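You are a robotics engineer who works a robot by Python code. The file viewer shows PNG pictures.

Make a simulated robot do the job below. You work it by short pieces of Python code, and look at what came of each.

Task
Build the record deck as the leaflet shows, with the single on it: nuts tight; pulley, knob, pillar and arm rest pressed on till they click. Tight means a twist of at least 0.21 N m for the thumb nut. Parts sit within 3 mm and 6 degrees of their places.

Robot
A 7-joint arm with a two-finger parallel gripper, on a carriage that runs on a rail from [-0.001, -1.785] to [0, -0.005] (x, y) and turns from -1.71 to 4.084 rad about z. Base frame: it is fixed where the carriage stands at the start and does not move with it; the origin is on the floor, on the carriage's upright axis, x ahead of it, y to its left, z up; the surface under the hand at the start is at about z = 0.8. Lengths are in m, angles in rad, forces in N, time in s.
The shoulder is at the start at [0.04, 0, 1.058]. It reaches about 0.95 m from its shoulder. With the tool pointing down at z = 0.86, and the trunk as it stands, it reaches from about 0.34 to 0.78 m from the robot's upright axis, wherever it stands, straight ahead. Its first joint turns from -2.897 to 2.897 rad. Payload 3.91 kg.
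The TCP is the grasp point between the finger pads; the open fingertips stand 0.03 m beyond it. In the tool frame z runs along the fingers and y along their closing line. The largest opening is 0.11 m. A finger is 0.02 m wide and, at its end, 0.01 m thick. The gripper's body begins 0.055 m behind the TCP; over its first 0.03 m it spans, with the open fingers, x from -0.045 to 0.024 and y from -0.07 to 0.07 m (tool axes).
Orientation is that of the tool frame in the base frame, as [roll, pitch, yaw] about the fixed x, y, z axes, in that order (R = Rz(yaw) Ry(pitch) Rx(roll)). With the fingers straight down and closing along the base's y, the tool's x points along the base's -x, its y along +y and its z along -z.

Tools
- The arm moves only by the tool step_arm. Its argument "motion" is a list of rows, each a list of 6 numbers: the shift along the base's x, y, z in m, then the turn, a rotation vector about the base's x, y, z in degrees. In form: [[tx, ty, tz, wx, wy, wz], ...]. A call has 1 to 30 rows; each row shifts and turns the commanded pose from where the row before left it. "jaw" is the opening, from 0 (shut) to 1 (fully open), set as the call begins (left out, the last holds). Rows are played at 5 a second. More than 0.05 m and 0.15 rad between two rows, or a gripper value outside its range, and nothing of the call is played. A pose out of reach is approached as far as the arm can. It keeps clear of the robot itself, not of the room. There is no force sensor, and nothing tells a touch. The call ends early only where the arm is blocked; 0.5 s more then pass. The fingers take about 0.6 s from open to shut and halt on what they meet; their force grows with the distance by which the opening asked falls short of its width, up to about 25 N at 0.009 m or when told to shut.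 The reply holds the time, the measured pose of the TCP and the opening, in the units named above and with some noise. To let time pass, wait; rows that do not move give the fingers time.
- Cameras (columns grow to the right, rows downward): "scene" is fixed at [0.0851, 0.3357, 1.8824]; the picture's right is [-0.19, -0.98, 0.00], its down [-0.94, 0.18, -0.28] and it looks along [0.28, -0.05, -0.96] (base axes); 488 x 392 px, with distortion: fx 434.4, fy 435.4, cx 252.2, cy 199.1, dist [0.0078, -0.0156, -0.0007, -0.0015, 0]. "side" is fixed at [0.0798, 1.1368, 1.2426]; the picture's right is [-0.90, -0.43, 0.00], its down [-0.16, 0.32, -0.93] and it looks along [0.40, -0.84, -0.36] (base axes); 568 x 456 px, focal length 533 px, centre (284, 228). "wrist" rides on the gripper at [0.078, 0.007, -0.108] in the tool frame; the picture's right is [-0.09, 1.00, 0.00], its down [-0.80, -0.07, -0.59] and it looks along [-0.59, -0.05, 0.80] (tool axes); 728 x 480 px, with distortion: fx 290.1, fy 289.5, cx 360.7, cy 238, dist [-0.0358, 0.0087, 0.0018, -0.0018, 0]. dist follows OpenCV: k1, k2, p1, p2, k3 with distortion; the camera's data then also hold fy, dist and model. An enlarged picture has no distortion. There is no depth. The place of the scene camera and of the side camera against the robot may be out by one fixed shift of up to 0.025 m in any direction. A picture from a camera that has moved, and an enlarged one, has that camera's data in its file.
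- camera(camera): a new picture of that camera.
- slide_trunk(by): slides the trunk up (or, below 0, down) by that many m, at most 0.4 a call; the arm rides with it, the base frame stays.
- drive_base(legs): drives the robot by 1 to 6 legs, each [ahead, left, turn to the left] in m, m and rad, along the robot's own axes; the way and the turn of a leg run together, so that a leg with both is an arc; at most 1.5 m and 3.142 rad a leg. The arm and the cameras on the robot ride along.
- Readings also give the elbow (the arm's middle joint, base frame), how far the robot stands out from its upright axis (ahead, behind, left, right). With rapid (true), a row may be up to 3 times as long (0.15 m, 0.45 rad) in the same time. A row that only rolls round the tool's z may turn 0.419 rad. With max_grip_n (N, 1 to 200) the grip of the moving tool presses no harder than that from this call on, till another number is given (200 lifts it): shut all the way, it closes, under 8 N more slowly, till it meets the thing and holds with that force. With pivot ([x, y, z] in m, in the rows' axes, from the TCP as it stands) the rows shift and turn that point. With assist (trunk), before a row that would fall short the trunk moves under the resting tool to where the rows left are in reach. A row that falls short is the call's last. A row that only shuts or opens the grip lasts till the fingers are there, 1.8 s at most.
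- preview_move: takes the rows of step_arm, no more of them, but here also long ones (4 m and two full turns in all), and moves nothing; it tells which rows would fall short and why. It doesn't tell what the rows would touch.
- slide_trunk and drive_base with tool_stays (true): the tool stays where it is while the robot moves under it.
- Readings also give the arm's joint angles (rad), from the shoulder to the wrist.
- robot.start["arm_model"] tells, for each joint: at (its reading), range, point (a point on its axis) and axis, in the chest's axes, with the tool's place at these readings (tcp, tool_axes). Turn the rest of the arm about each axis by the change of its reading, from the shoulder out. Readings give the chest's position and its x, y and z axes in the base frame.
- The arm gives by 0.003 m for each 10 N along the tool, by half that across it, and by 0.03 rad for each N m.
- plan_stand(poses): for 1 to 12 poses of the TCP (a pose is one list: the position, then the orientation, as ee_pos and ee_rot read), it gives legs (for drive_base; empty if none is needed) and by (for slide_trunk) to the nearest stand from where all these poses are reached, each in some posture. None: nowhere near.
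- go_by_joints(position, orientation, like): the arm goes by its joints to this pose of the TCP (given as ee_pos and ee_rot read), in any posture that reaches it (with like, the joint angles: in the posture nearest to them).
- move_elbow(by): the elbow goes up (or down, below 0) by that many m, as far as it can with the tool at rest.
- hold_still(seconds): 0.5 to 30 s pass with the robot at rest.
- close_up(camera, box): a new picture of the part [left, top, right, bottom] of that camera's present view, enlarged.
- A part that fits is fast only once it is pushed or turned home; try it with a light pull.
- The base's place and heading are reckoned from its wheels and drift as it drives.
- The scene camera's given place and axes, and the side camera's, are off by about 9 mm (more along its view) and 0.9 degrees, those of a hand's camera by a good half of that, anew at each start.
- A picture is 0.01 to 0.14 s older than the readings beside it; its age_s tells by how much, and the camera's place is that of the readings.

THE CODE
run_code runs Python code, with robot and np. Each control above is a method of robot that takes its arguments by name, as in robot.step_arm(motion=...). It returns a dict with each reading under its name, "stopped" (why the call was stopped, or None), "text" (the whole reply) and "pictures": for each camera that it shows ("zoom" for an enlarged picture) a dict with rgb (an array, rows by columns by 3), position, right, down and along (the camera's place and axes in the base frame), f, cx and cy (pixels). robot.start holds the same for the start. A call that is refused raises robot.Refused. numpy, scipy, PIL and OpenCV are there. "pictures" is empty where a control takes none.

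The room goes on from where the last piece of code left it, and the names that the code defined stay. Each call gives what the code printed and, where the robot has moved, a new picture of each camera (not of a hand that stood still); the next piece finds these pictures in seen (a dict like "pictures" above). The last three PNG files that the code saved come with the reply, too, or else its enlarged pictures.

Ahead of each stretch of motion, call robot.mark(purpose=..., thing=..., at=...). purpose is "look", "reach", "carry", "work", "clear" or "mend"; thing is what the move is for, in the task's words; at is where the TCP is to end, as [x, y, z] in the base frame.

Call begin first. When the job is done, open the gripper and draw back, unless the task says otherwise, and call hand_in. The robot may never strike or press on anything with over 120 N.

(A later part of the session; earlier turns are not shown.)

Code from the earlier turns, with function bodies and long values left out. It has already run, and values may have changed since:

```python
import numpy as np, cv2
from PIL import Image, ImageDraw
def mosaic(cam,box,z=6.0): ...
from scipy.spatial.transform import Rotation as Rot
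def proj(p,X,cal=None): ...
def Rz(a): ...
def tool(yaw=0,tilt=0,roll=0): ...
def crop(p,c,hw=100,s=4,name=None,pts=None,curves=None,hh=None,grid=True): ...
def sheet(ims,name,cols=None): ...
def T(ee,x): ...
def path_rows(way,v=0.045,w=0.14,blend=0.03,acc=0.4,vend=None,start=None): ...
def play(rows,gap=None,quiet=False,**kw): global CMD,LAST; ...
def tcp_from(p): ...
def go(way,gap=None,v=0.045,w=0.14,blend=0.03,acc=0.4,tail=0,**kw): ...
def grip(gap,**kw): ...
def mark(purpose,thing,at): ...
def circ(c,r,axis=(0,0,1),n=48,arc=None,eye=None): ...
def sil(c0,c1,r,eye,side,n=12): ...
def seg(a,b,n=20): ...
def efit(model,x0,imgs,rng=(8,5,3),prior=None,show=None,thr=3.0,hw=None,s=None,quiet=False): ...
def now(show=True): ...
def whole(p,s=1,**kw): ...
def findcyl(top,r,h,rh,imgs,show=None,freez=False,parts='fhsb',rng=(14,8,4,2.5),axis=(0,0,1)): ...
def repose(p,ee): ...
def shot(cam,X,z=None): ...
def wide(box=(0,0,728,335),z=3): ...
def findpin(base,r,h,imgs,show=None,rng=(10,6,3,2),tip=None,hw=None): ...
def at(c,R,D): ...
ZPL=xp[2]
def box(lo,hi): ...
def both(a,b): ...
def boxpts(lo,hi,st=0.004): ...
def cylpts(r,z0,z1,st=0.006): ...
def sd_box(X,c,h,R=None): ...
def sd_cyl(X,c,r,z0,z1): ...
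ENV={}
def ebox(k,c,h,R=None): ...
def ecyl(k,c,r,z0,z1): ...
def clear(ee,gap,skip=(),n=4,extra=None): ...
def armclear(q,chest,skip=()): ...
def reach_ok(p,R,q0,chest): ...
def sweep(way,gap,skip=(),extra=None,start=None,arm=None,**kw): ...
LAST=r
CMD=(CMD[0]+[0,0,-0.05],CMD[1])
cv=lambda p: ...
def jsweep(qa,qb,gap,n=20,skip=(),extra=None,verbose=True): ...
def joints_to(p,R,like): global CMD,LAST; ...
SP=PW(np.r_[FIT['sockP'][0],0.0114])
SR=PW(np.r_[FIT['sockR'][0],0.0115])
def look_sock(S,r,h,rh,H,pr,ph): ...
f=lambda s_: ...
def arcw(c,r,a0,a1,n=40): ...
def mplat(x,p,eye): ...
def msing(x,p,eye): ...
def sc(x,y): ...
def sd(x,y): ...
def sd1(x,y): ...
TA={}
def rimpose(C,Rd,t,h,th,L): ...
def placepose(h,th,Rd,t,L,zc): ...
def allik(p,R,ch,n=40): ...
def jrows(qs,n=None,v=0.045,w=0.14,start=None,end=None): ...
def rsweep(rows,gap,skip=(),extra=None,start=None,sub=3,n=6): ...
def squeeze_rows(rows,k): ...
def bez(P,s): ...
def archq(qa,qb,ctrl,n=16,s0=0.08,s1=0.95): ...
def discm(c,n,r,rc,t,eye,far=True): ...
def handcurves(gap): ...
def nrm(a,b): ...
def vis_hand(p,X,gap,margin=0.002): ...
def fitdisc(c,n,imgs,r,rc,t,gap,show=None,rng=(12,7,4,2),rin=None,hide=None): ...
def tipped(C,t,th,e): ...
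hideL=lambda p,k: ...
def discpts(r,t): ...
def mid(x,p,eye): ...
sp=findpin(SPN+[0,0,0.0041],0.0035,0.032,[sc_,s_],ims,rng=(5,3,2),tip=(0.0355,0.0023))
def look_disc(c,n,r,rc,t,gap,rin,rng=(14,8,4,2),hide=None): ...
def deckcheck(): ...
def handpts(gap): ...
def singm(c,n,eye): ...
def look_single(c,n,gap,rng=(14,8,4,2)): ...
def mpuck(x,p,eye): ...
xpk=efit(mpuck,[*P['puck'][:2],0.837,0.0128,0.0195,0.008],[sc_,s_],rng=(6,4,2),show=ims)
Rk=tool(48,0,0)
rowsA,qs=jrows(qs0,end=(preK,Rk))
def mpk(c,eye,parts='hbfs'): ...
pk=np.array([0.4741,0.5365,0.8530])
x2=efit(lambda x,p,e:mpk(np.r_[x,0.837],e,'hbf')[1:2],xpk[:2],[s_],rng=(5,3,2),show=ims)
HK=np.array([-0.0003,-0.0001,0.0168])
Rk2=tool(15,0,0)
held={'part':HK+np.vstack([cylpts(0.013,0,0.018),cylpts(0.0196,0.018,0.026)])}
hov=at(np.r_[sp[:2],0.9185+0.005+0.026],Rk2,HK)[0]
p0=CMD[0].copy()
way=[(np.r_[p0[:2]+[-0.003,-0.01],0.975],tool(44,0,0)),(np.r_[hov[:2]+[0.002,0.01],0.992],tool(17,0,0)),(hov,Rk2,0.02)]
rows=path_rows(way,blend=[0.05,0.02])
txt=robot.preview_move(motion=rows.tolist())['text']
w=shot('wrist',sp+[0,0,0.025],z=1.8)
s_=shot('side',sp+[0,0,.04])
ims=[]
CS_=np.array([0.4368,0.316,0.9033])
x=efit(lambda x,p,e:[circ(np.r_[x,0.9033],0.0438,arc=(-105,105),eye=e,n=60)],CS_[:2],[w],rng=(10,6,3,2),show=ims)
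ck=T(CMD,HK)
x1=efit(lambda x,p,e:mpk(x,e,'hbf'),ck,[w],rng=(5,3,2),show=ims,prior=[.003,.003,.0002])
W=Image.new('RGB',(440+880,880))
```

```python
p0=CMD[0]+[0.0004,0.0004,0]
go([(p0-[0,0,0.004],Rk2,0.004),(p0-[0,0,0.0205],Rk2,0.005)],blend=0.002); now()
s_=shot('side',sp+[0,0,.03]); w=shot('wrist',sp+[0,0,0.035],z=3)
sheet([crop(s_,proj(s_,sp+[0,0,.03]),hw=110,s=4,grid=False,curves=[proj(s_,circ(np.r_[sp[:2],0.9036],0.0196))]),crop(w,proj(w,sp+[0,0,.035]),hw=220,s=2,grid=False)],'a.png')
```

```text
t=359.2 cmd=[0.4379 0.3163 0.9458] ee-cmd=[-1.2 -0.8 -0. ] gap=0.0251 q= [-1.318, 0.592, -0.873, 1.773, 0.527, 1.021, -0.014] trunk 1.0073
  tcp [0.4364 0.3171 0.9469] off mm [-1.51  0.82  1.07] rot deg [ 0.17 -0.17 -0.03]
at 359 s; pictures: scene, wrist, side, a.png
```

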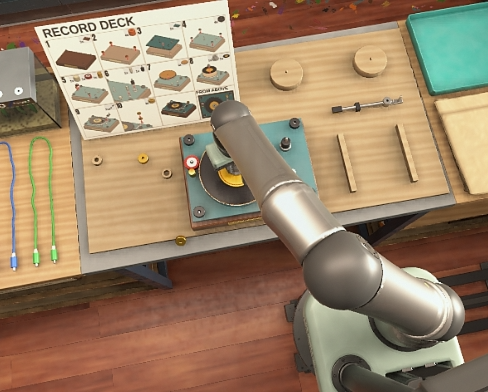

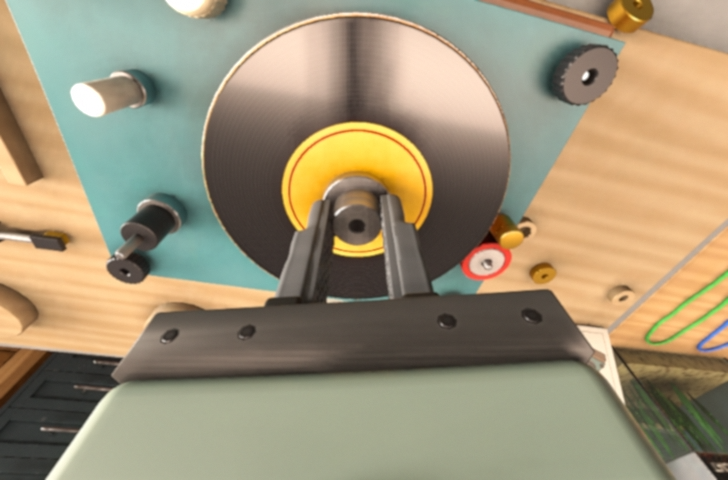

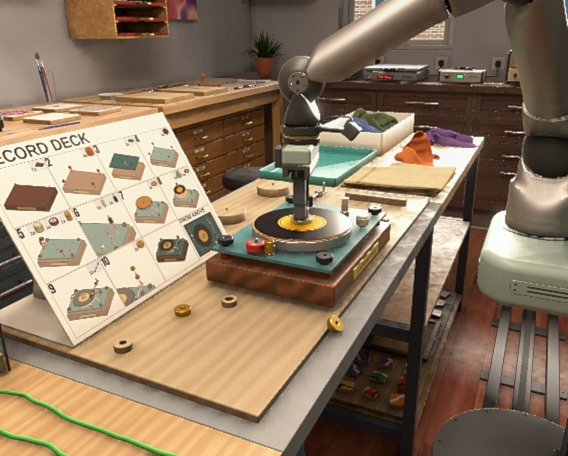

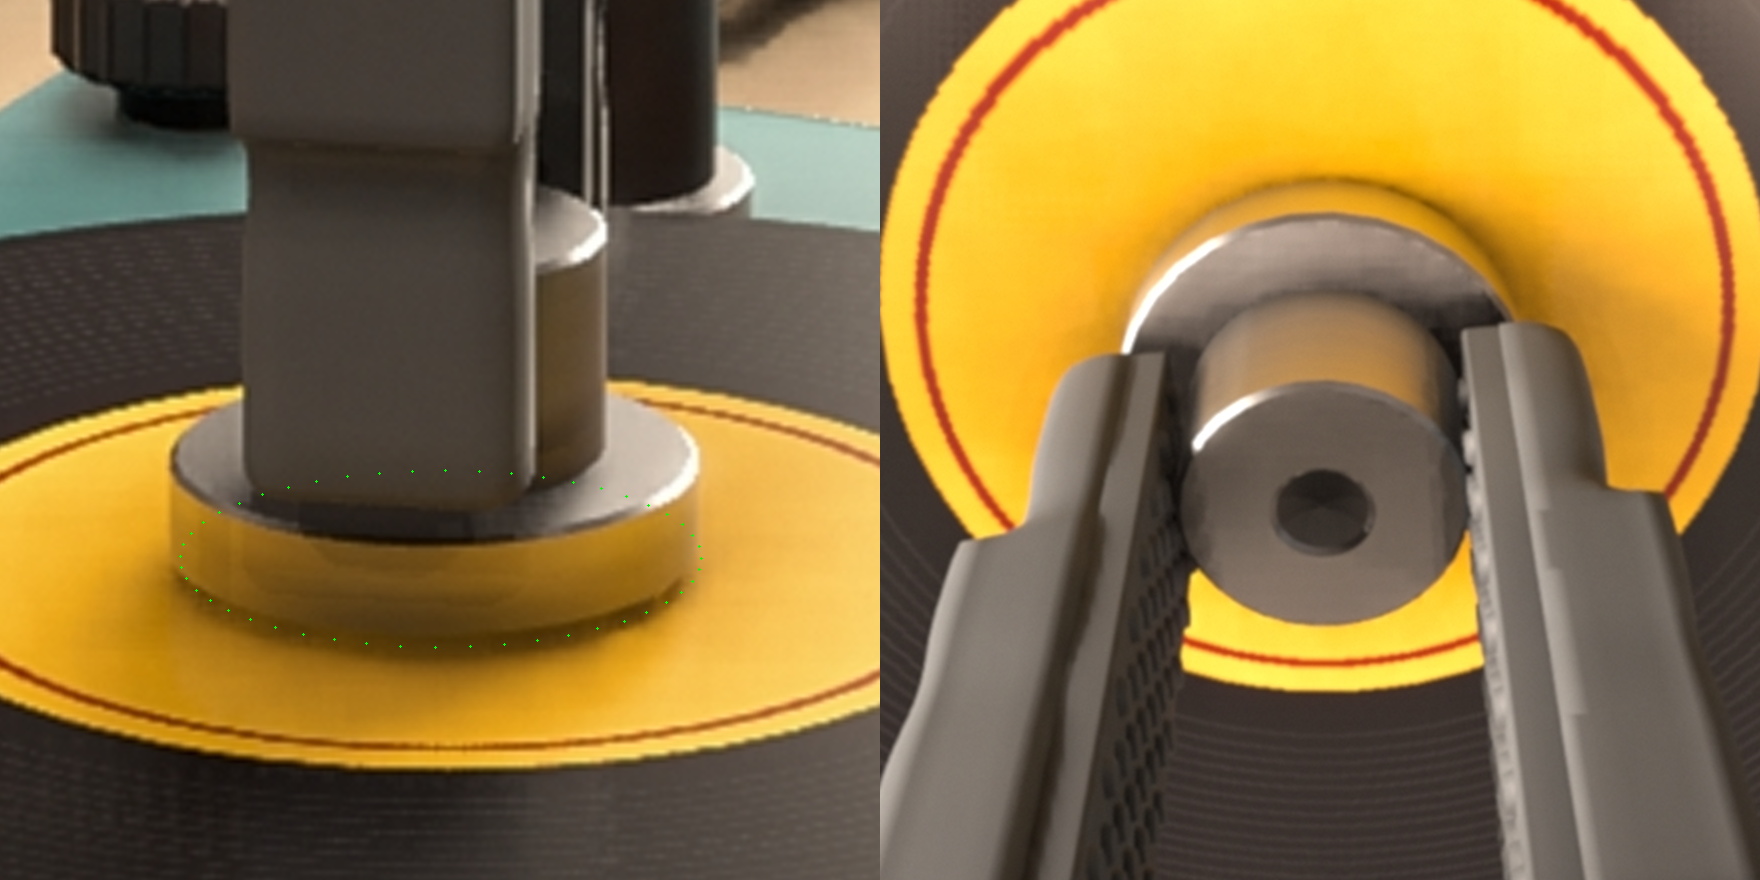

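```python
ecyl('puck',sp,0.013,0.903,0.9295); ecyl('puckfoot',sp,0.0196,0.903,0.9115)
hub=np.array([0.5778,-0.1148,0.8300]); Rt=tool(-91,0,0); pt=np.r_[hub[:2],0.8447]; p0=CMD[0].copy()
way=[(p0+[0,0,0.038],Rk2,0.03),(np.array([0.5,0.14,0.995]),tool(-35,0,0)),(pt+[-0.005,0.03,0.10],tool(-86,0,0)),(pt+[0,0,0.03],Rt,0.03)]
rows=path_rows(way,blend=[0.015,0.08,0.04]); rsweep(rows,0.036,n=7); txt=robot.preview_move(motion=rows.tolist())['text']; print(txt, LAST['elbow']); assert 'every row' in txt
mark('clear','puck',way[0][0]); grip(0.036)
mark('reach','tone arm',pt)
play(rows); now(); print(LAST['elbow'])
WT=wide(); whole(WT,s=0.85,grid=False,name='b.png',curves=[proj(WT,np.array(list(TA.values()))),proj(WT,circ(hub,0.011))])
w=shot('wrist',hub-[0,0,.008],z=3); ims=[]
ch_=findcyl(hub,0.011,0.019,0.0038,[w],ims,parts='fhs')
s_=shot('side',sp+[0,0,.03]); ims.append(crop(s_,proj(s_,sp+[0,0,.03]),hw=110,s=2,grid=False,curves=[proj(s_,circ(np.r_[sp[:2],0.9036],0.0196))]))
sheet(ims,'a.png')
```

```text
18 rows; least room [(4.6, 'f-', 'puck', 0), (5.4, 'f+', 'puck', 0), (8.8, 'f+', 'puckfoot', 0), (8.8, 'f-', 'puckfoot', 0), (13.6, 'f-', 'spindle', 0), (15.5, 'f+', 'spindle', 0), (16.1, 'f+', 'ta_hub', 17)]
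every row is in reach [0.1234, 0.2178, 1.3093]
t=359.8 cmd=[0.4379 0.3163 0.9458] ee-cmd=[-1.  -0.9 -0. ] gap=0.0364 q= [-1.316, 0.592, -0.873, 1.773, 0.527, 1.021, -0.014] trunk 1.0073
t=363.9 cmd=[ 0.5778 -0.1148  0.8747] ee-cmd=[-0.9 -0.3  1. ] gap=0.0364 q= [-0.489, 0.946, -1.084, 1.665, 0.922, 1.122, 0.724] trunk 1.008
  tcp [ 0.5782 -0.114   0.876 ] off mm [0.37 0.76 1.29] rot deg [ 0.07 -0.06  0.09]
[0.335, 0.1213, 1.2148]
  inliers ['41/72']
  found [ 0.5771 -0.1162  0.83  ] shift mm [-0.73 -1.44  0.  ]
at 364 s; pictures: scene, wrist, side, b.png, a.png
```

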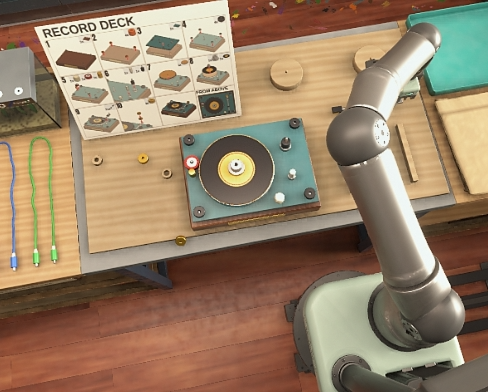

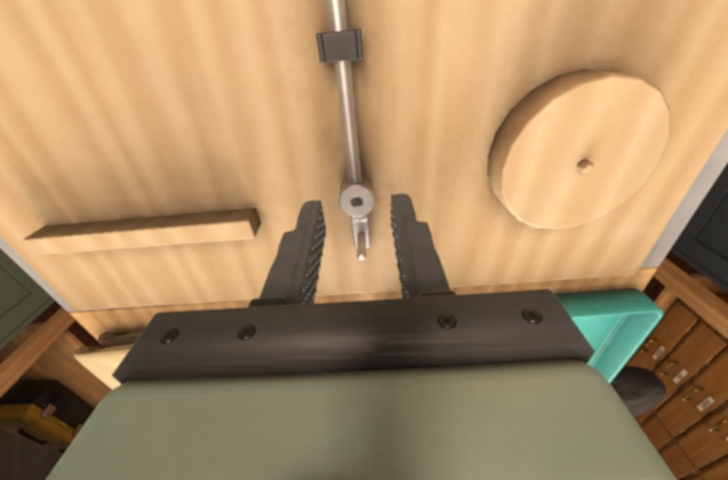

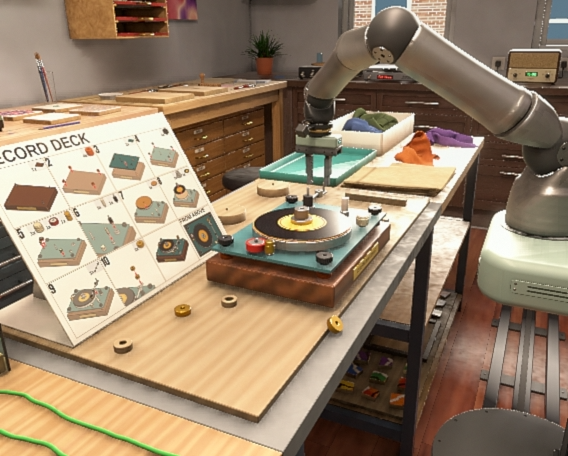

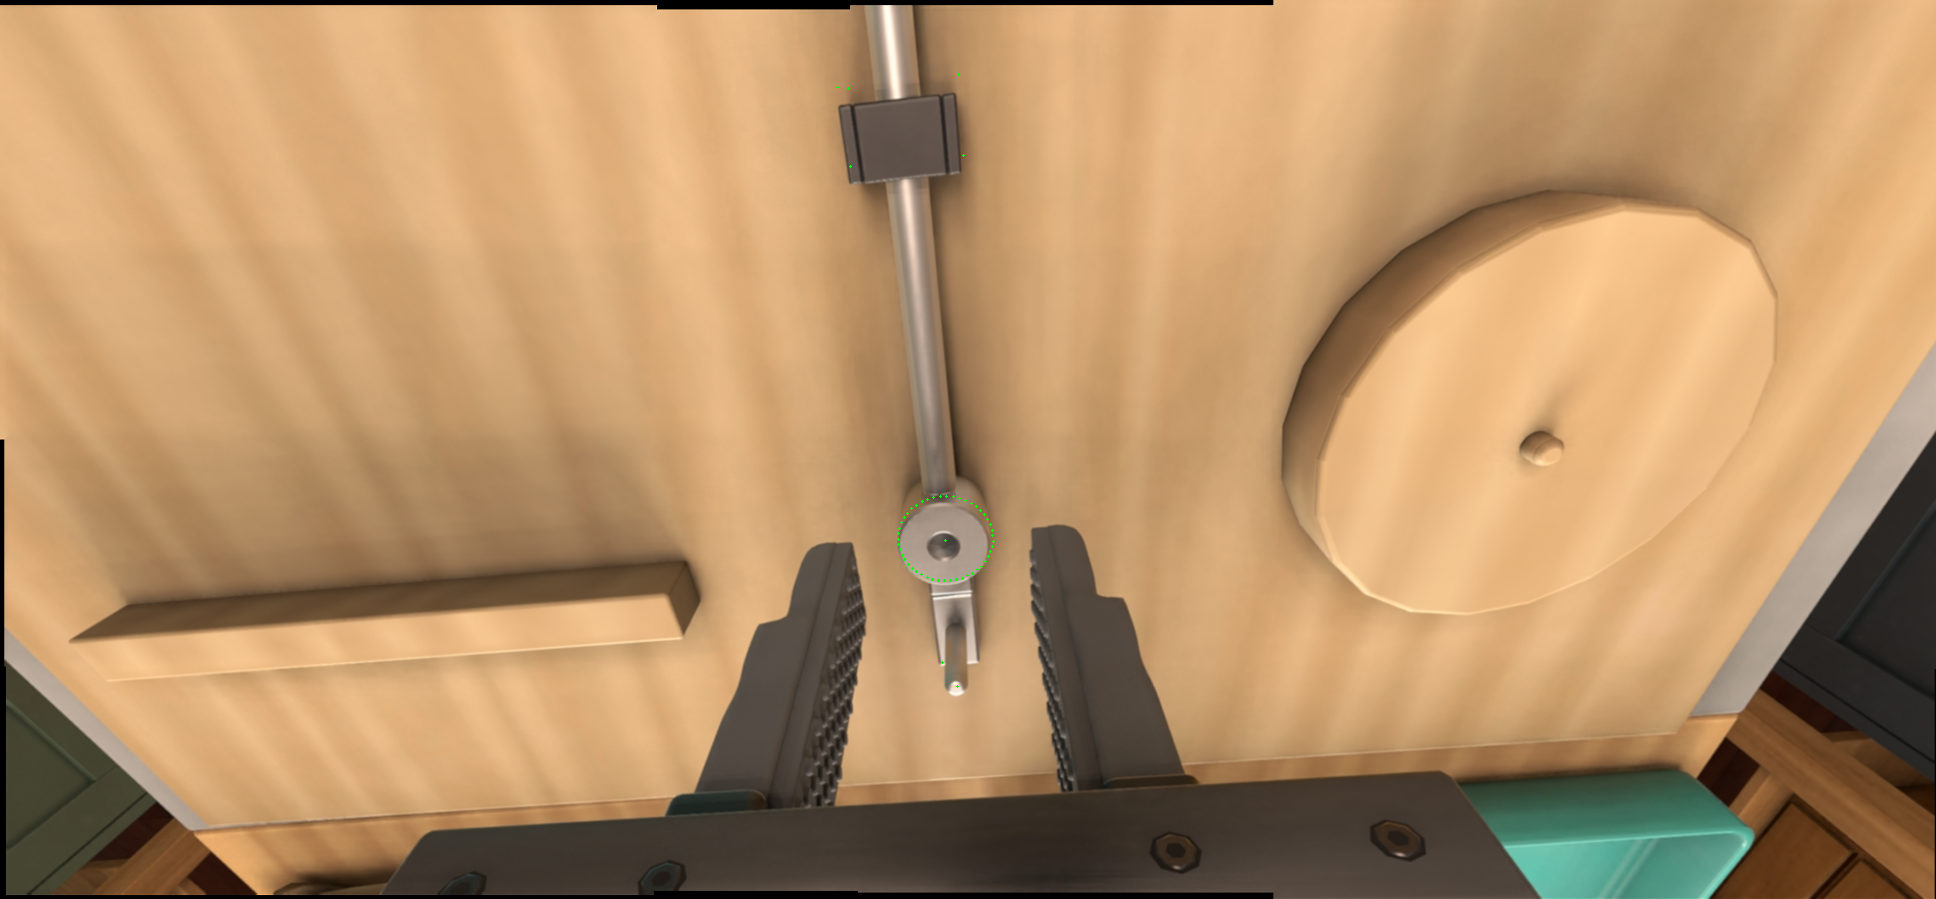

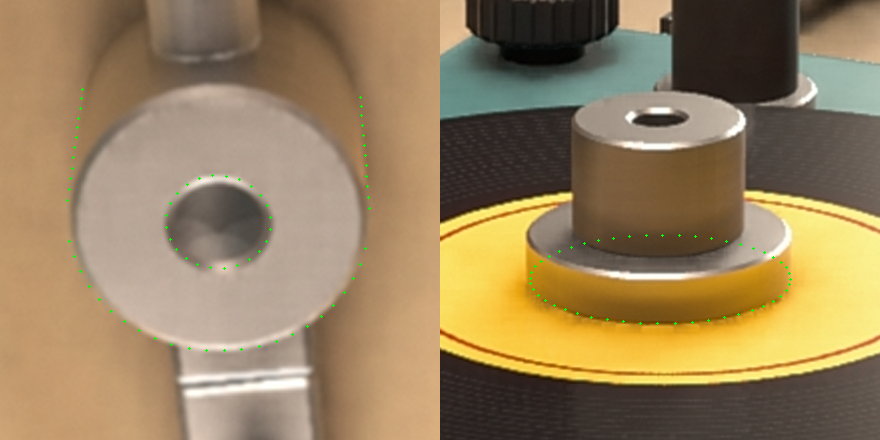

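```python
pt=np.array([0.5771,-0.1163,0.8441])
go([(pt,Rt,0.012)]); grip(0); now()
def fit_tonearm(w,H0,yaw0,show=None,pitch0=0,rng=(12,7,4,2),freez=False):
    "hub top centre in the tool frame, and the tube's turn about the tool's z and y"
    def m(x,p,eye):
        Rl=Rot.from_euler('zy',[x[3]*10,x[4]*10 if freez else pitch0]).as_matrix(); W=lambda v:T(p['ee'] if 0 else CMD,x[:3]+np.asarray(v)@Rl.T); up=-(CMD[1]@Rl[:,2])
        out=[circ(W([0,0,0]),0.0039,up,n=20),circ(W([0,0,0.0004]),0.0106,up,arc=(110,250),eye=eye,n=20),circ(W([0,0,0.0002]),0.0103,up,arc=(-60,60),eye=eye,n=16)]
        out+=[sil(W([0.018,0,0.0089]),W([0.068,0,0.0089]),0.004,eye,s,20) for s in (1,-1)]
        zs=0.0038
        out+=[seg(W([0.075,s*0.0107,zs]),W([0.085,s*0.0107,zs]),8) for s in (1,-1)]+[seg(W([k,-0.01,zs]),W([k,-0.005,zs]),4) for k in (0.074,0.086)]+[seg(W([k,0.01,zs]),W([k,0.005,zs]),4) for k in (0.074,0.086)]
        return out
    x=efit(m,np.r_[H0,yaw0/10,pitch0/10],[w],rng=rng,show=show,prior=[.003,.003,.0004,.01,.002],s=1,hw=420)
    print('  hub in hand mm',np.round(x[:3]*1e3,2),'turn deg',np.round(np.degrees(x[3:]*10),2)); return x[:3],x[3]*10,x[4]*10
def tall():
    p=mosaic('wrist',[240,0,480,300],z=3.2); p['ee']=tcp_from(p); return repose(p,(CMD[0].copy(),CMD[1].copy()))
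w=tall(); ims=[]
HT,yT,_=fit_tonearm(w,np.array([0,0,0.0148]),0,ims)
ims[0].save('a.png')
```

```text
t=365.0 cmd=[ 0.5771 -0.1163  0.8441] ee-cmd=[-0.4  0.4 -0.8] gap=0.0364 q= [-0.466, 0.981, -1.038, 1.682, 0.956, 1.066, 0.7] trunk 1.008
t=365.5 cmd=[ 0.5771 -0.1163  0.8441] ee-cmd=[-0.3  0.3 -0.9] gap=0.0208 q= [-0.464, 0.981, -1.037, 1.682, 0.958, 1.066, 0.698] trunk 1.0079
  tcp [ 0.5766 -0.1172  0.8451] off mm [-0.48 -0.9   1.03] rot deg [ 0.04 -0.09  0.08]
  inliers ['96/128']
  hub in hand mm [-1.02 -0.09 14.85] turn deg [0.32 0.  ]
at 366 s; pictures: scene, wrist, side, a.png
```

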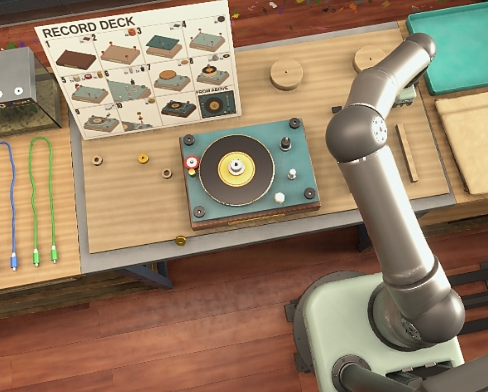

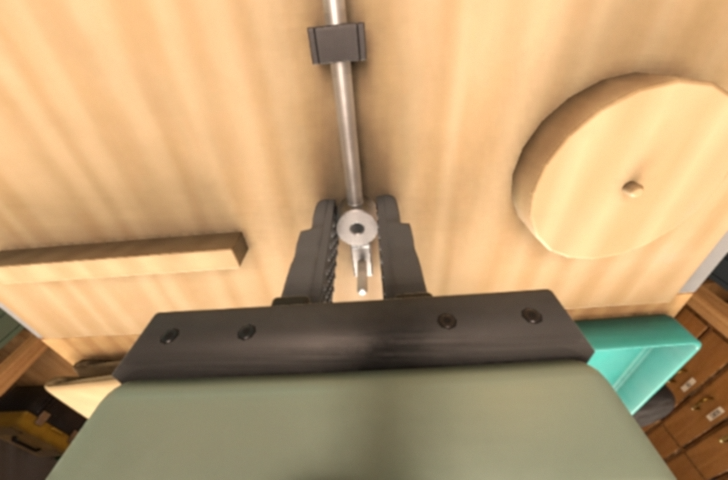

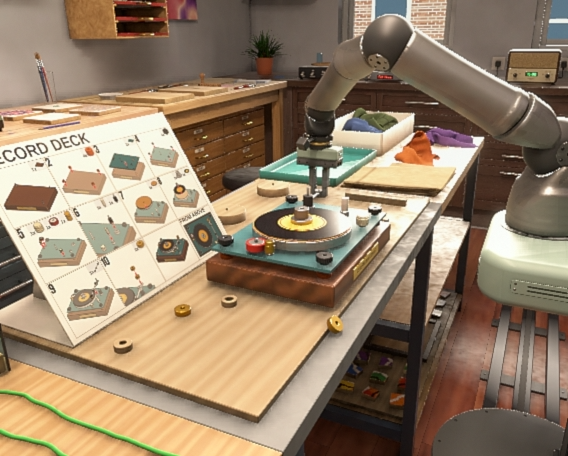

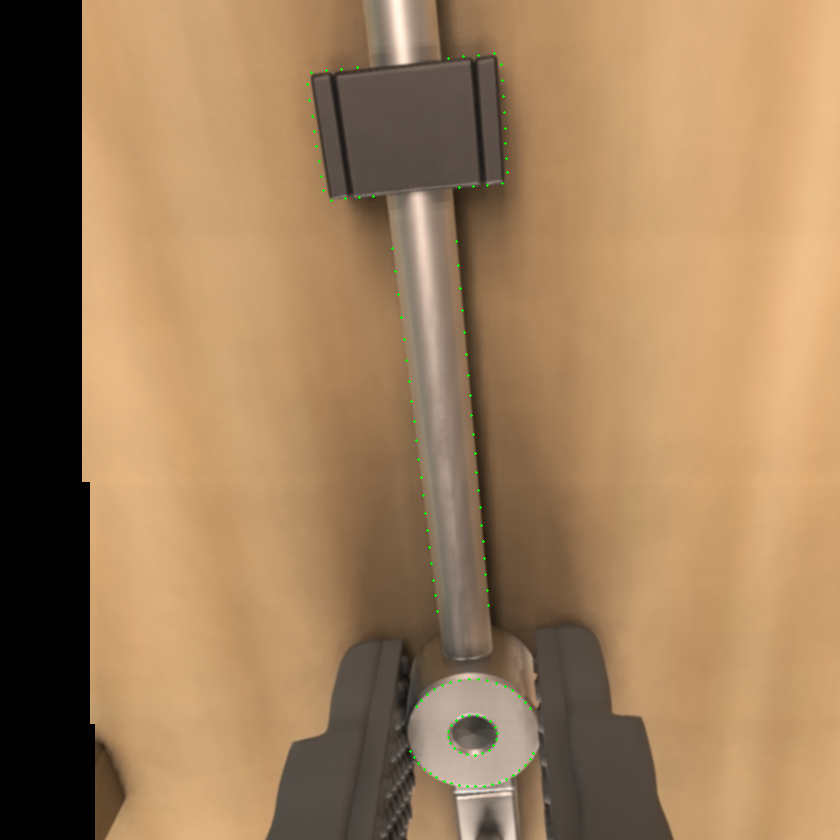

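```python
for k in [k for k in ENV if k.startswith('ta_')]: del ENV[k]
# the pillar's pin and the arm rest, seen by the fixed cameras now
ims=[]; sc_=shot('scene',(SP+SR)/2+[0,0,.02],z=6); s_=shot('side',(SP+SR)/2+[0,0,.02],z=6)
pinP=findpin(np.r_[SP[:2],0.9125],0.0029,0.015,[sc_,s_],ims,rng=(5,3,2),tip=(0.0175,0.0019))
restT=findcyl(np.r_[SR[:2],0.9173],0.007,0.0269,0,[sc_,s_],ims,parts='fs',rng=(5,3,2)); sheet(ims,'b.png')
dirn=np.degrees(np.arctan2(*(restT-pinP)[1::-1])); print('direction',dirn,np.linalg.norm((restT-pinP)[:2]))
Rt2=tool((dirn%360)-180+np.degrees(yT),0,0)
held={'part':HT+np.vstack([cylpts(0.0106,0,0.019),boxpts((0.01,-.004,0.005),(0.125,.004,0.013)),boxpts((0.074,-.0105,0.004),(0.086,.0105,0.0185)),boxpts((0.122,-.0075,0.004),(0.15,.0075,0.019)),boxpts((-0.046,-.006,0.013),(-0.01,.006,0.019))])}
seatT=at(np.r_[pinP[:2],0.9125+0.019],Rt2,HT)[0]; hov=seatT+[0,0,0.0175+0.005]; p0=CMD[0].copy()
way=[(p0+[0,0,0.05],Rt,0.03),(np.array([0.555,-0.02,0.985]),tool(-68,0,0)),(hov+[0.003,-0.012,0.022],Rz(-3)@Rt2),(hov,Rt2,0.015)]
rows=path_rows(way,blend=[0.025,0.06,0.015],w=0.12); rsweep(rows,0.021,extra=held,skip=(('part','board'),('part','table')),n=7); txt=robot.preview_move(motion=rows.tolist())['text']; print(txt); assert 'every row' in txt
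mark('carry','tone arm',seatT)
play(rows); now()
w=tall(); ims=[]
HT2,yT2,pT2=fit_tonearm(w,HT,yT,ims,freez=True,rng=(8,4,2))
s_=shot('side',(SP+SR)/2+[0,0,.04],z=5)
ax=lambda p:[proj(p,seg(pinP,pinP+[0,0,.045],16)),proj(p,seg(restT-[0,0,.027],restT+[0,0,.03],16))]
ims=[crop(w,proj(w,T(CMD,HT+[0.04,0,0.005])),hw=250,hh=420,s=1.1,grid=False,curves=[proj(w,circ(restT,0.007)),proj(w,circ(restT-[0,0,.027],0.0087)),proj(w,circ(pinP,0.0108)),proj(w,circ(pinP-[0,0,.022],0.0138))]),whole(s_,s=2,grid=False,curves=ax(s_))]
W=Image.new('RGB',(550+1136,924)); W.paste(ims[0],(0,0)); W.paste(ims[1],(550,0)); W.save('a.png')
```

```text
inliers ['62/72', '56/72']
  pin [0.4802 0.1875 0.9125] shift mm [-0.01  0.36  0.  ]
  inliers ['44/48', '41/48']
  found [0.4003 0.189  0.9173] shift mm [-0.39  0.79  0.  ]
direction 178.91116984577832 0.07998956508120351
17 rows; least room [(7.6, 'f+', 'board', 0), (7.6, 'f-', 'board', 0), (8.7, 'part', 'pillarpin', 16), (11.3, 'f-', 'pillarpin', 16), (11.9, 'f+', 'pillarpin', 16), (18.2, 'part', 'rest', 16), (19.0, 'f+', 'table', 0)]
every row is in reach
t=369.4 cmd=[0.4792 0.1876 0.9689] ee-cmd=[ 1.3 -1.9 -0.1] gap=0.0208 q= [-1.157, 0.513, -0.974, 1.852, 0.489, 1.031, 0.002] trunk 1.0081
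  tcp [0.4797 0.1872 0.9701] off mm [ 0.49 -0.41  1.23] rot deg [-0.26 -0.32 -0.  ]
  inliers ['101/128']
  hub in hand mm [-0.93 -0.11 14.97] turn deg [ 0.17 -1.54]
at 369 s; pictures: scene, wrist, side, b.png, a.png
```

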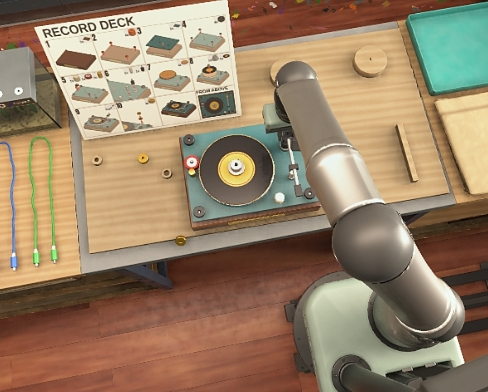

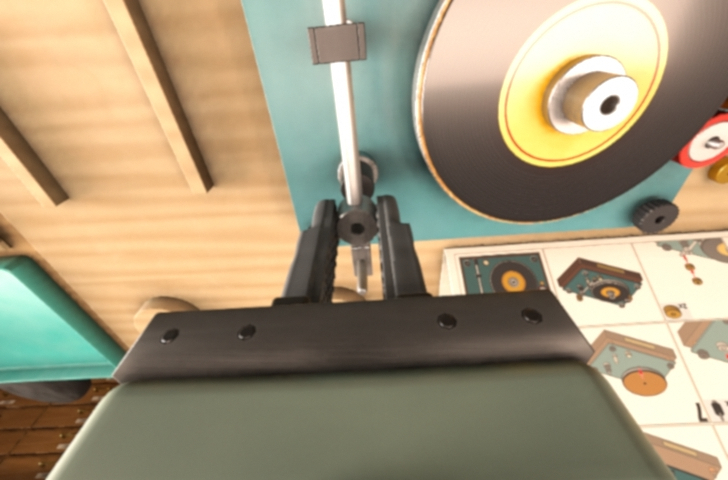

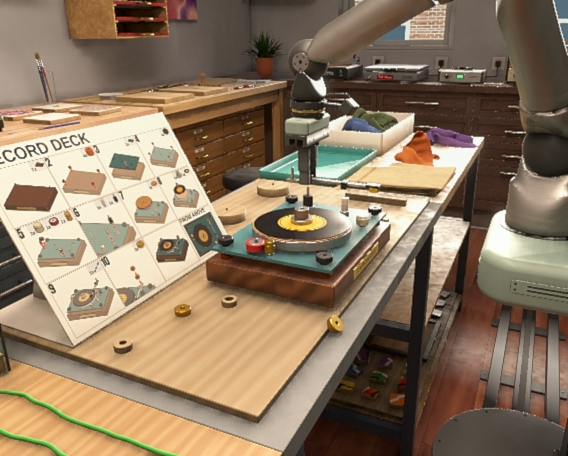

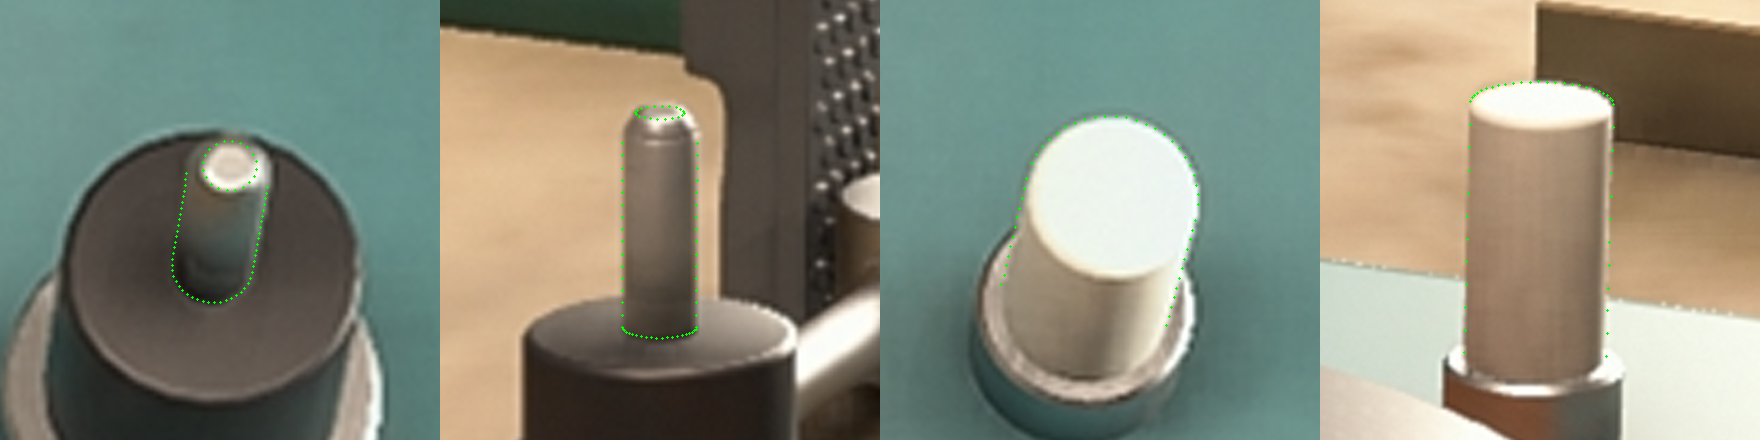

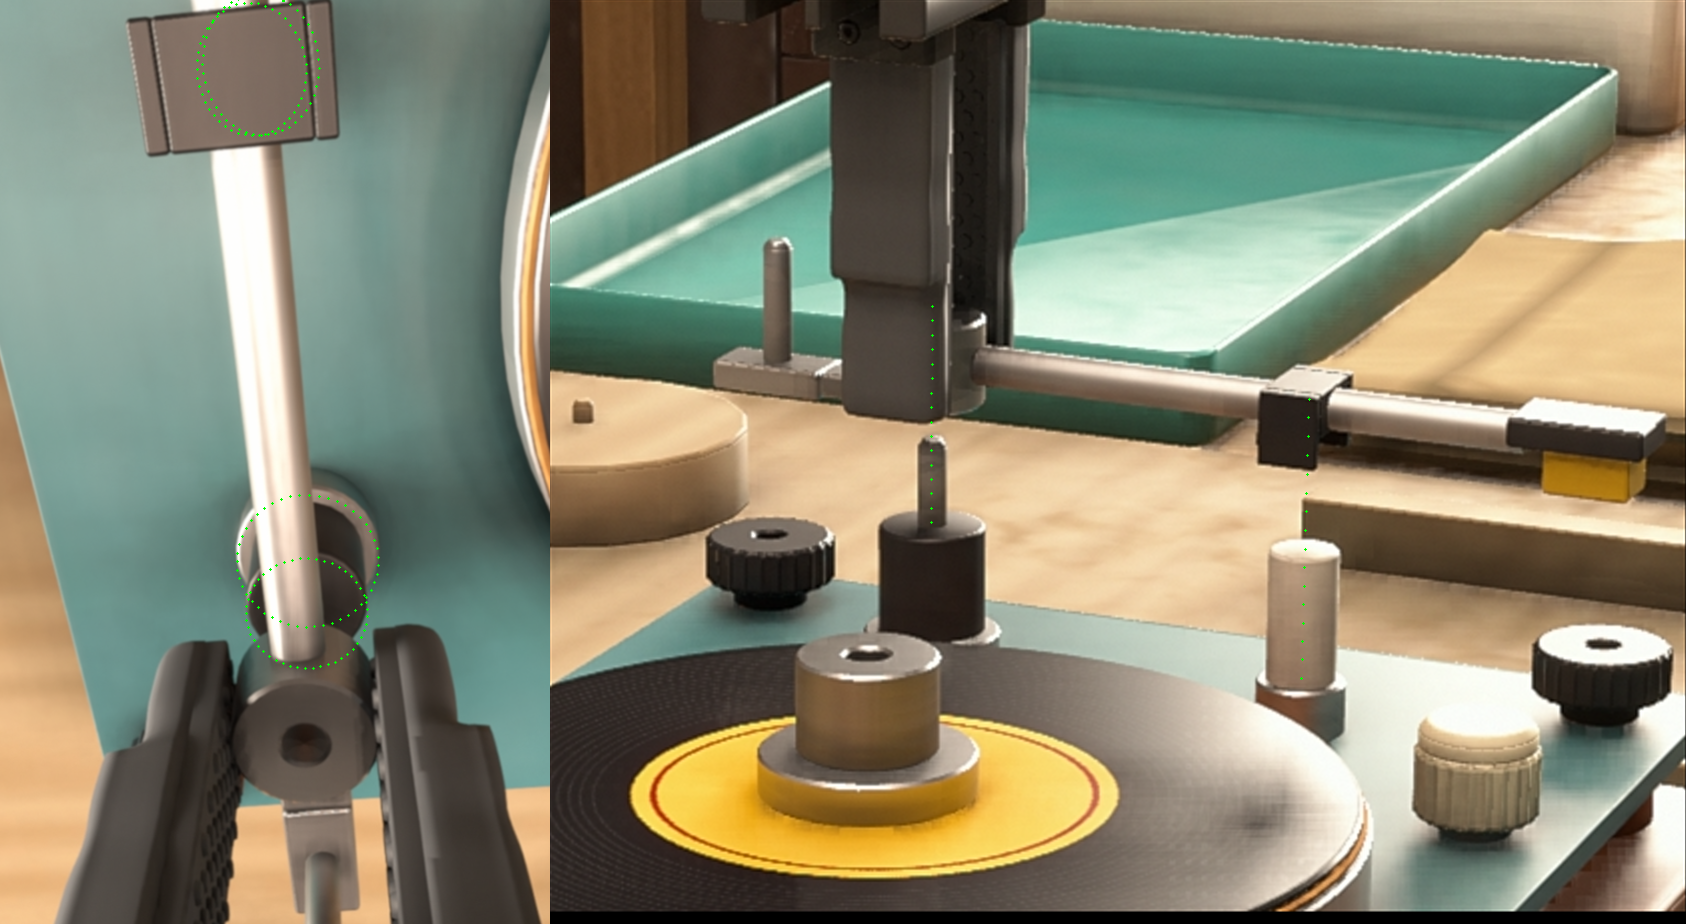

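```python
def ta_fixed(c0,yaw0,show=None,rng=(6,4,2),scene_from=0.025):
    sc_=shot('scene',c0+[-0.06,0,0],z=5); s_=shot('side',c0+[-0.05,0,-0.005],z=5)
    def frame(x):
        Rl=Rot.from_euler('ZY',[x[3]*10,x[4]*10]).as_matrix(); return (lambda v:x[:3]+np.asarray(v)@Rl.T),Rl[:,2]
    def m(x,p,eye):
        W,up=frame(x); zt=-0.0087
        out=[sil(W([scene_from if p['cam']=='scene' else 0.016,0,zt]),W([0.066,0,zt]),0.0036,eye,s,18) for s in (1,-1)]+[sil(W([0.094,0,zt]),W([0.118,0,zt]),0.0036,eye,s,10) for s in (1,-1)]
        if p['cam']=='scene':
            out+=[seg(W([0.0745,k,-0.0039]),W([0.0745,k*0.55,-0.0039]),4) for k in (0.009,-0.009)]+[seg(W([0.076,0.0102,-0.004]),W([0.084,0.0102,-0.004]),8),seg(W([0.126,0.0073,-0.0041]),W([0.147,0.0073,-0.0041]),10)]
        else:
            out+=[sil(W([-0.0338,0,-0.011]),W([-0.0338,0,0.010]),0.0029,eye,s,12) for s in (1,-1)]
            out+=[seg(W([0.074,-0.0102,-0.006]),W([0.074,-0.0102,-0.017]),8),seg(W([0.076,-0.0102,-0.0185]),W([0.084,-0.0102,-0.0185]),8)]
        return out
    x=efit(m,np.r_[c0,np.radians(yaw0)/10,0],[sc_,s_],rng=rng,show=show,hw=None); W,up=frame(x)
    print('  hub bottom less pillar top mm',np.round((W([0,0,-0.019])-pinP)*1e3,2),'| saddle underside less rest top mm',np.round((W([0.08,0,-0.0142])-restT)*1e3,2),'| yaw',round(np.degrees(x[3]*10),2),'pitch',round(np.degrees(x[4]*10),2))
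    return x
ims=[]
xt=ta_fixed(T(CMD,HT),dirn,ims)
x=efit(lambda x,p,e:[circ(np.r_[x,0.9125-0.0004],0.0108,arc=(25,110),eye=e,n=14)*1,circ(np.r_[x,0.9125-0.0004],0.0108,arc=(-110,-55),eye=e,n=10),circ(np.r_[x,ZPL+0.0003],0.0138,arc=(10,80),eye=e,n=14),circ(np.r_[x,0.8903-0.0005],0.0138,arc=(-110,-65),eye=e,n=8),circ(np.r_[x,0.8903-0.0005],0.0138,arc=(65,110),eye=e,n=8)],pinP[:2],[w],rng=(6,4,2),show=ims); print('pillar in wrist less hub',np.round((x-T(CMD,HT2)[:2])*1e3,2))
sheet([i.resize((660,660)) for i in ims],'a.png')
```

```text
inliers ['63/82', '74/96']
  hub bottom less pillar top mm [ 0.58  0.21 22.88] | saddle underside less rest top mm [ 0.61  0.27 23.4 ] | yaw 178.86 pitch -0.37
  inliers ['36/54']
pillar in wrist less hub [-1.81  0.03]
at 369 s; pictures: a.png
```

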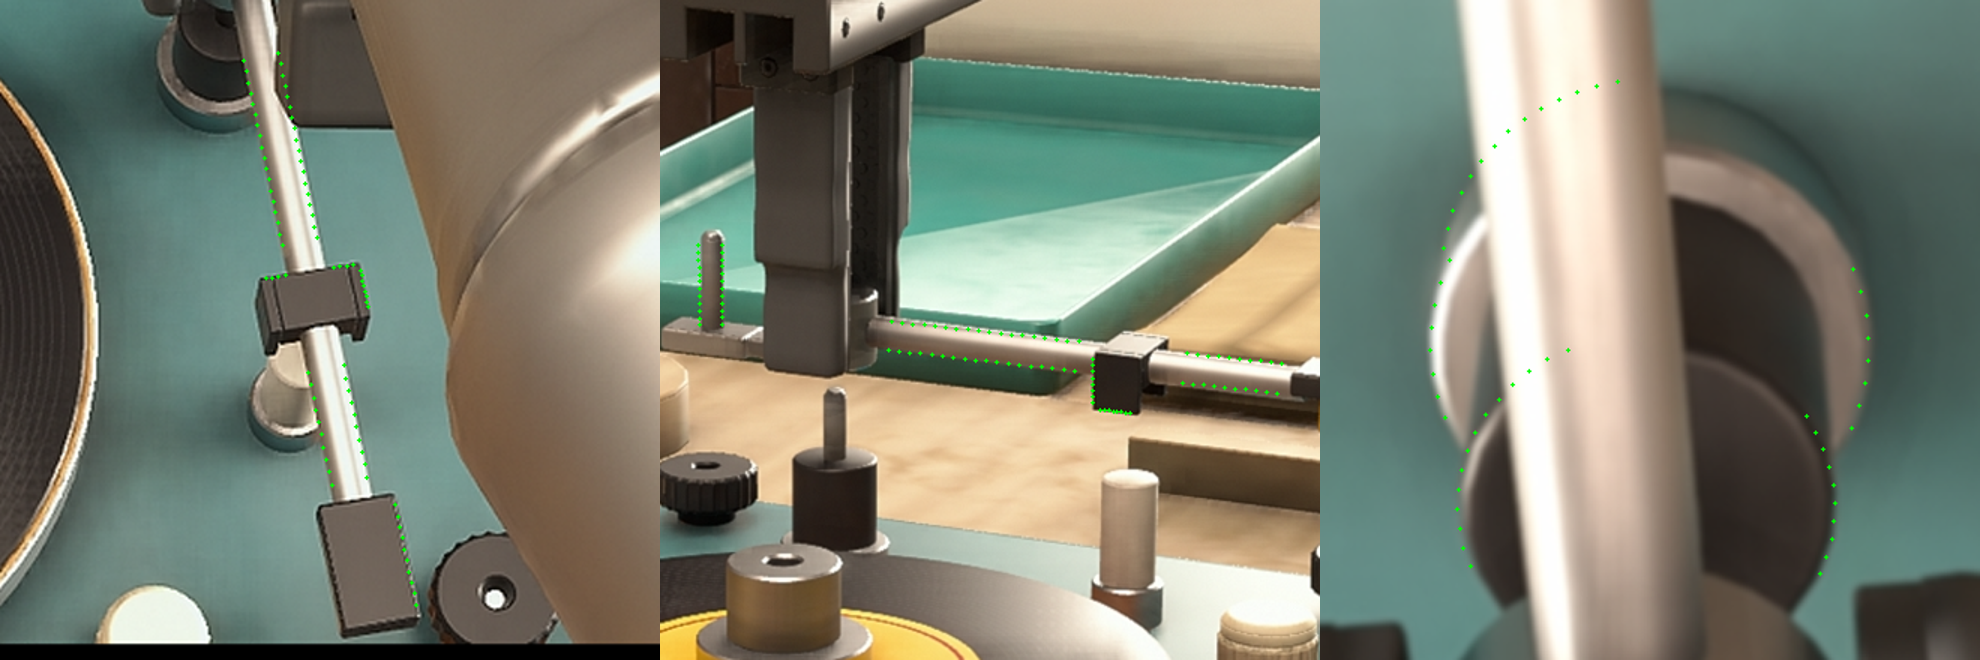

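```python
p0=CMD[0]+[-0.0008,-0.0002,0]
go([(p0-[0,0,0.004],Rt2,0.004),(p0-[0,0,0.0175],Rt2,0.005)],blend=0.002); now()
ims=[]
xt=ta_fixed(xt[:3]+[-0.0008,-0.0002,-0.0175],dirn,ims,scene_from=0.04)
sc_=shot('scene',restT); ims.append(crop(sc_,proj(sc_,restT),hw=66,s=5,grid=False))
sheet([i.resize((660,660)) for i in ims],'a.png')
```

```text
t=370.5 cmd=[0.4784 0.1874 0.9514] ee-cmd=[ 0.7 -0.1 -0.1] gap=0.0208 q= [-1.15, 0.543, -0.965, 1.876, 0.525, 0.997, -0.026] trunk 1.0084
  tcp [0.4787 0.1886 0.9515] off mm [0.33 1.23 0.17] rot deg [-0.11 -0.3  -0.1 ]
  inliers ['59/82', '77/96']
  hub bottom less pillar top mm [-0.26  0.4   5.59] | saddle underside less rest top mm [-0.32  0.37  4.72] | yaw 178.93 pitch 0.62
at 371 s; pictures: scene, wrist, side, a.png
```

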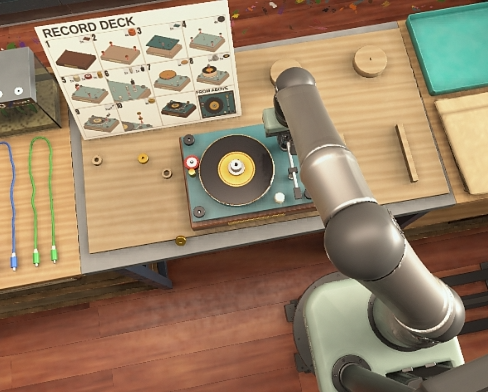

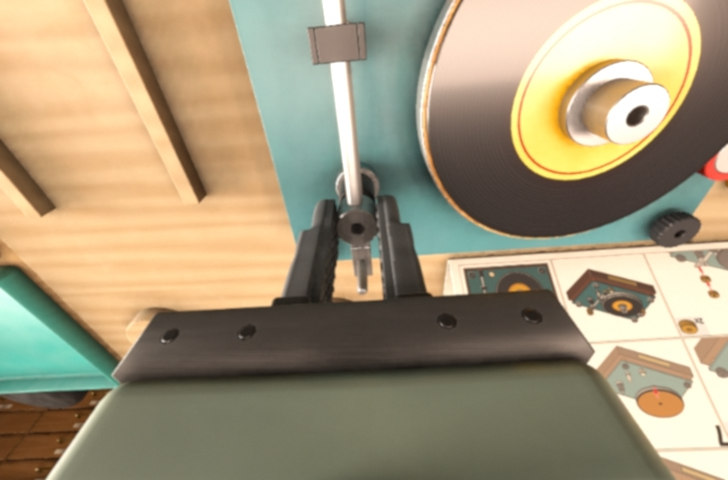

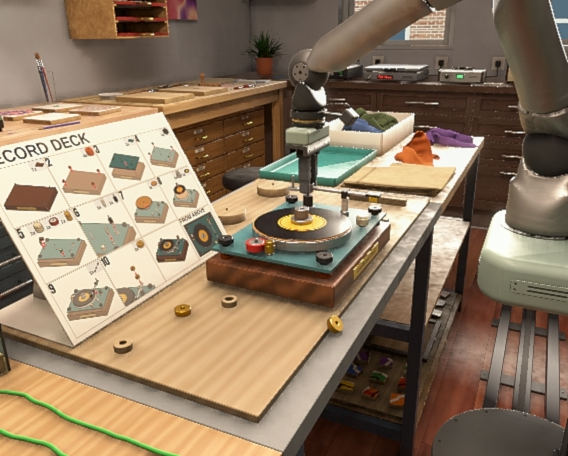

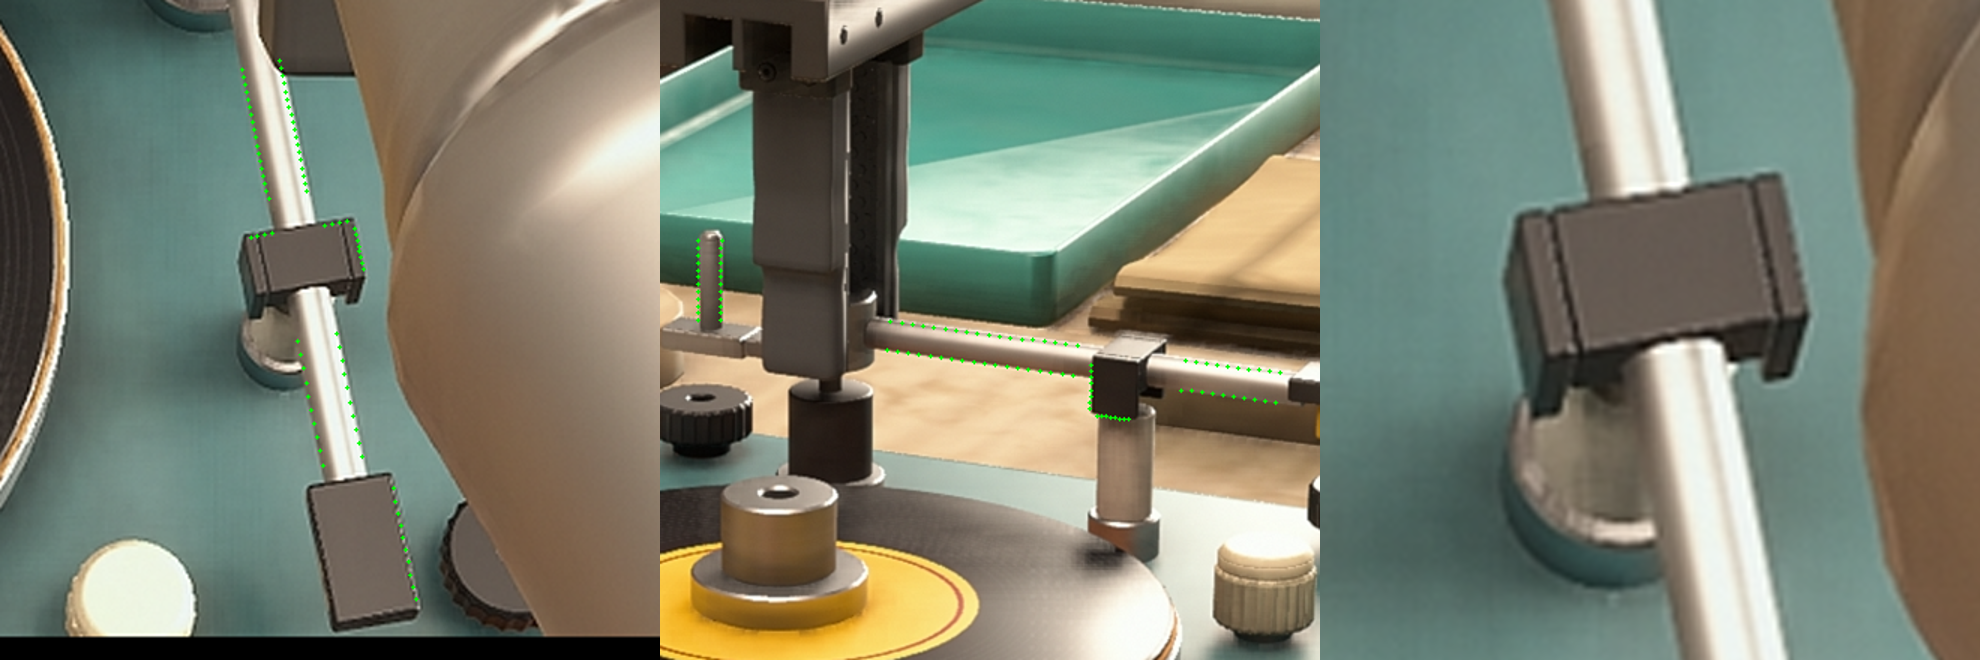

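```python
p0=CMD[0]+[0.0001,-0.0004,0]
go([(p0-[0,0,0.0055],Rt2,0.002)]); now()
ims=[]
xt=ta_fixed(xt[:3]+[0,-0.0004,-0.0055],dirn,ims,scene_from=0.045)
s_=shot('side',(restT+pinP)/2); sc_=shot('scene',restT)
a=crop(s_,proj(s_,(restT+pinP)/2+[0,0,.002]),hw=160,hh=80,s=4,grid=False); b=crop(sc_,proj(sc_,restT),hw=64,s=5,grid=False)
W=Image.new('RGB',(1920,640)); W.paste(a,(0,0)); W.paste(b,(1280,0)); W.save('a.png')
```

```text
t=371.4 cmd=[0.4785 0.187  0.9459] ee-cmd=[ 1.  -0.7  0.4] gap=0.0208 q= [-1.143, 0.55, -0.956, 1.883, 0.532, 0.984, -0.033] trunk 1.0083
  tcp [0.478  0.1871 0.9461] off mm [-0.48  0.1   0.28] rot deg [-0.26 -0.29 -0.07]
  inliers ['62/82', '76/96']
  hub bottom less pillar top mm [-0.22 -0.24  0.11] | saddle underside less rest top mm [-0.26 -0.15 -0.48] | yaw 178.85 pitch 0.42
at 371 s; pictures: scene, wrist, side, a.png
```

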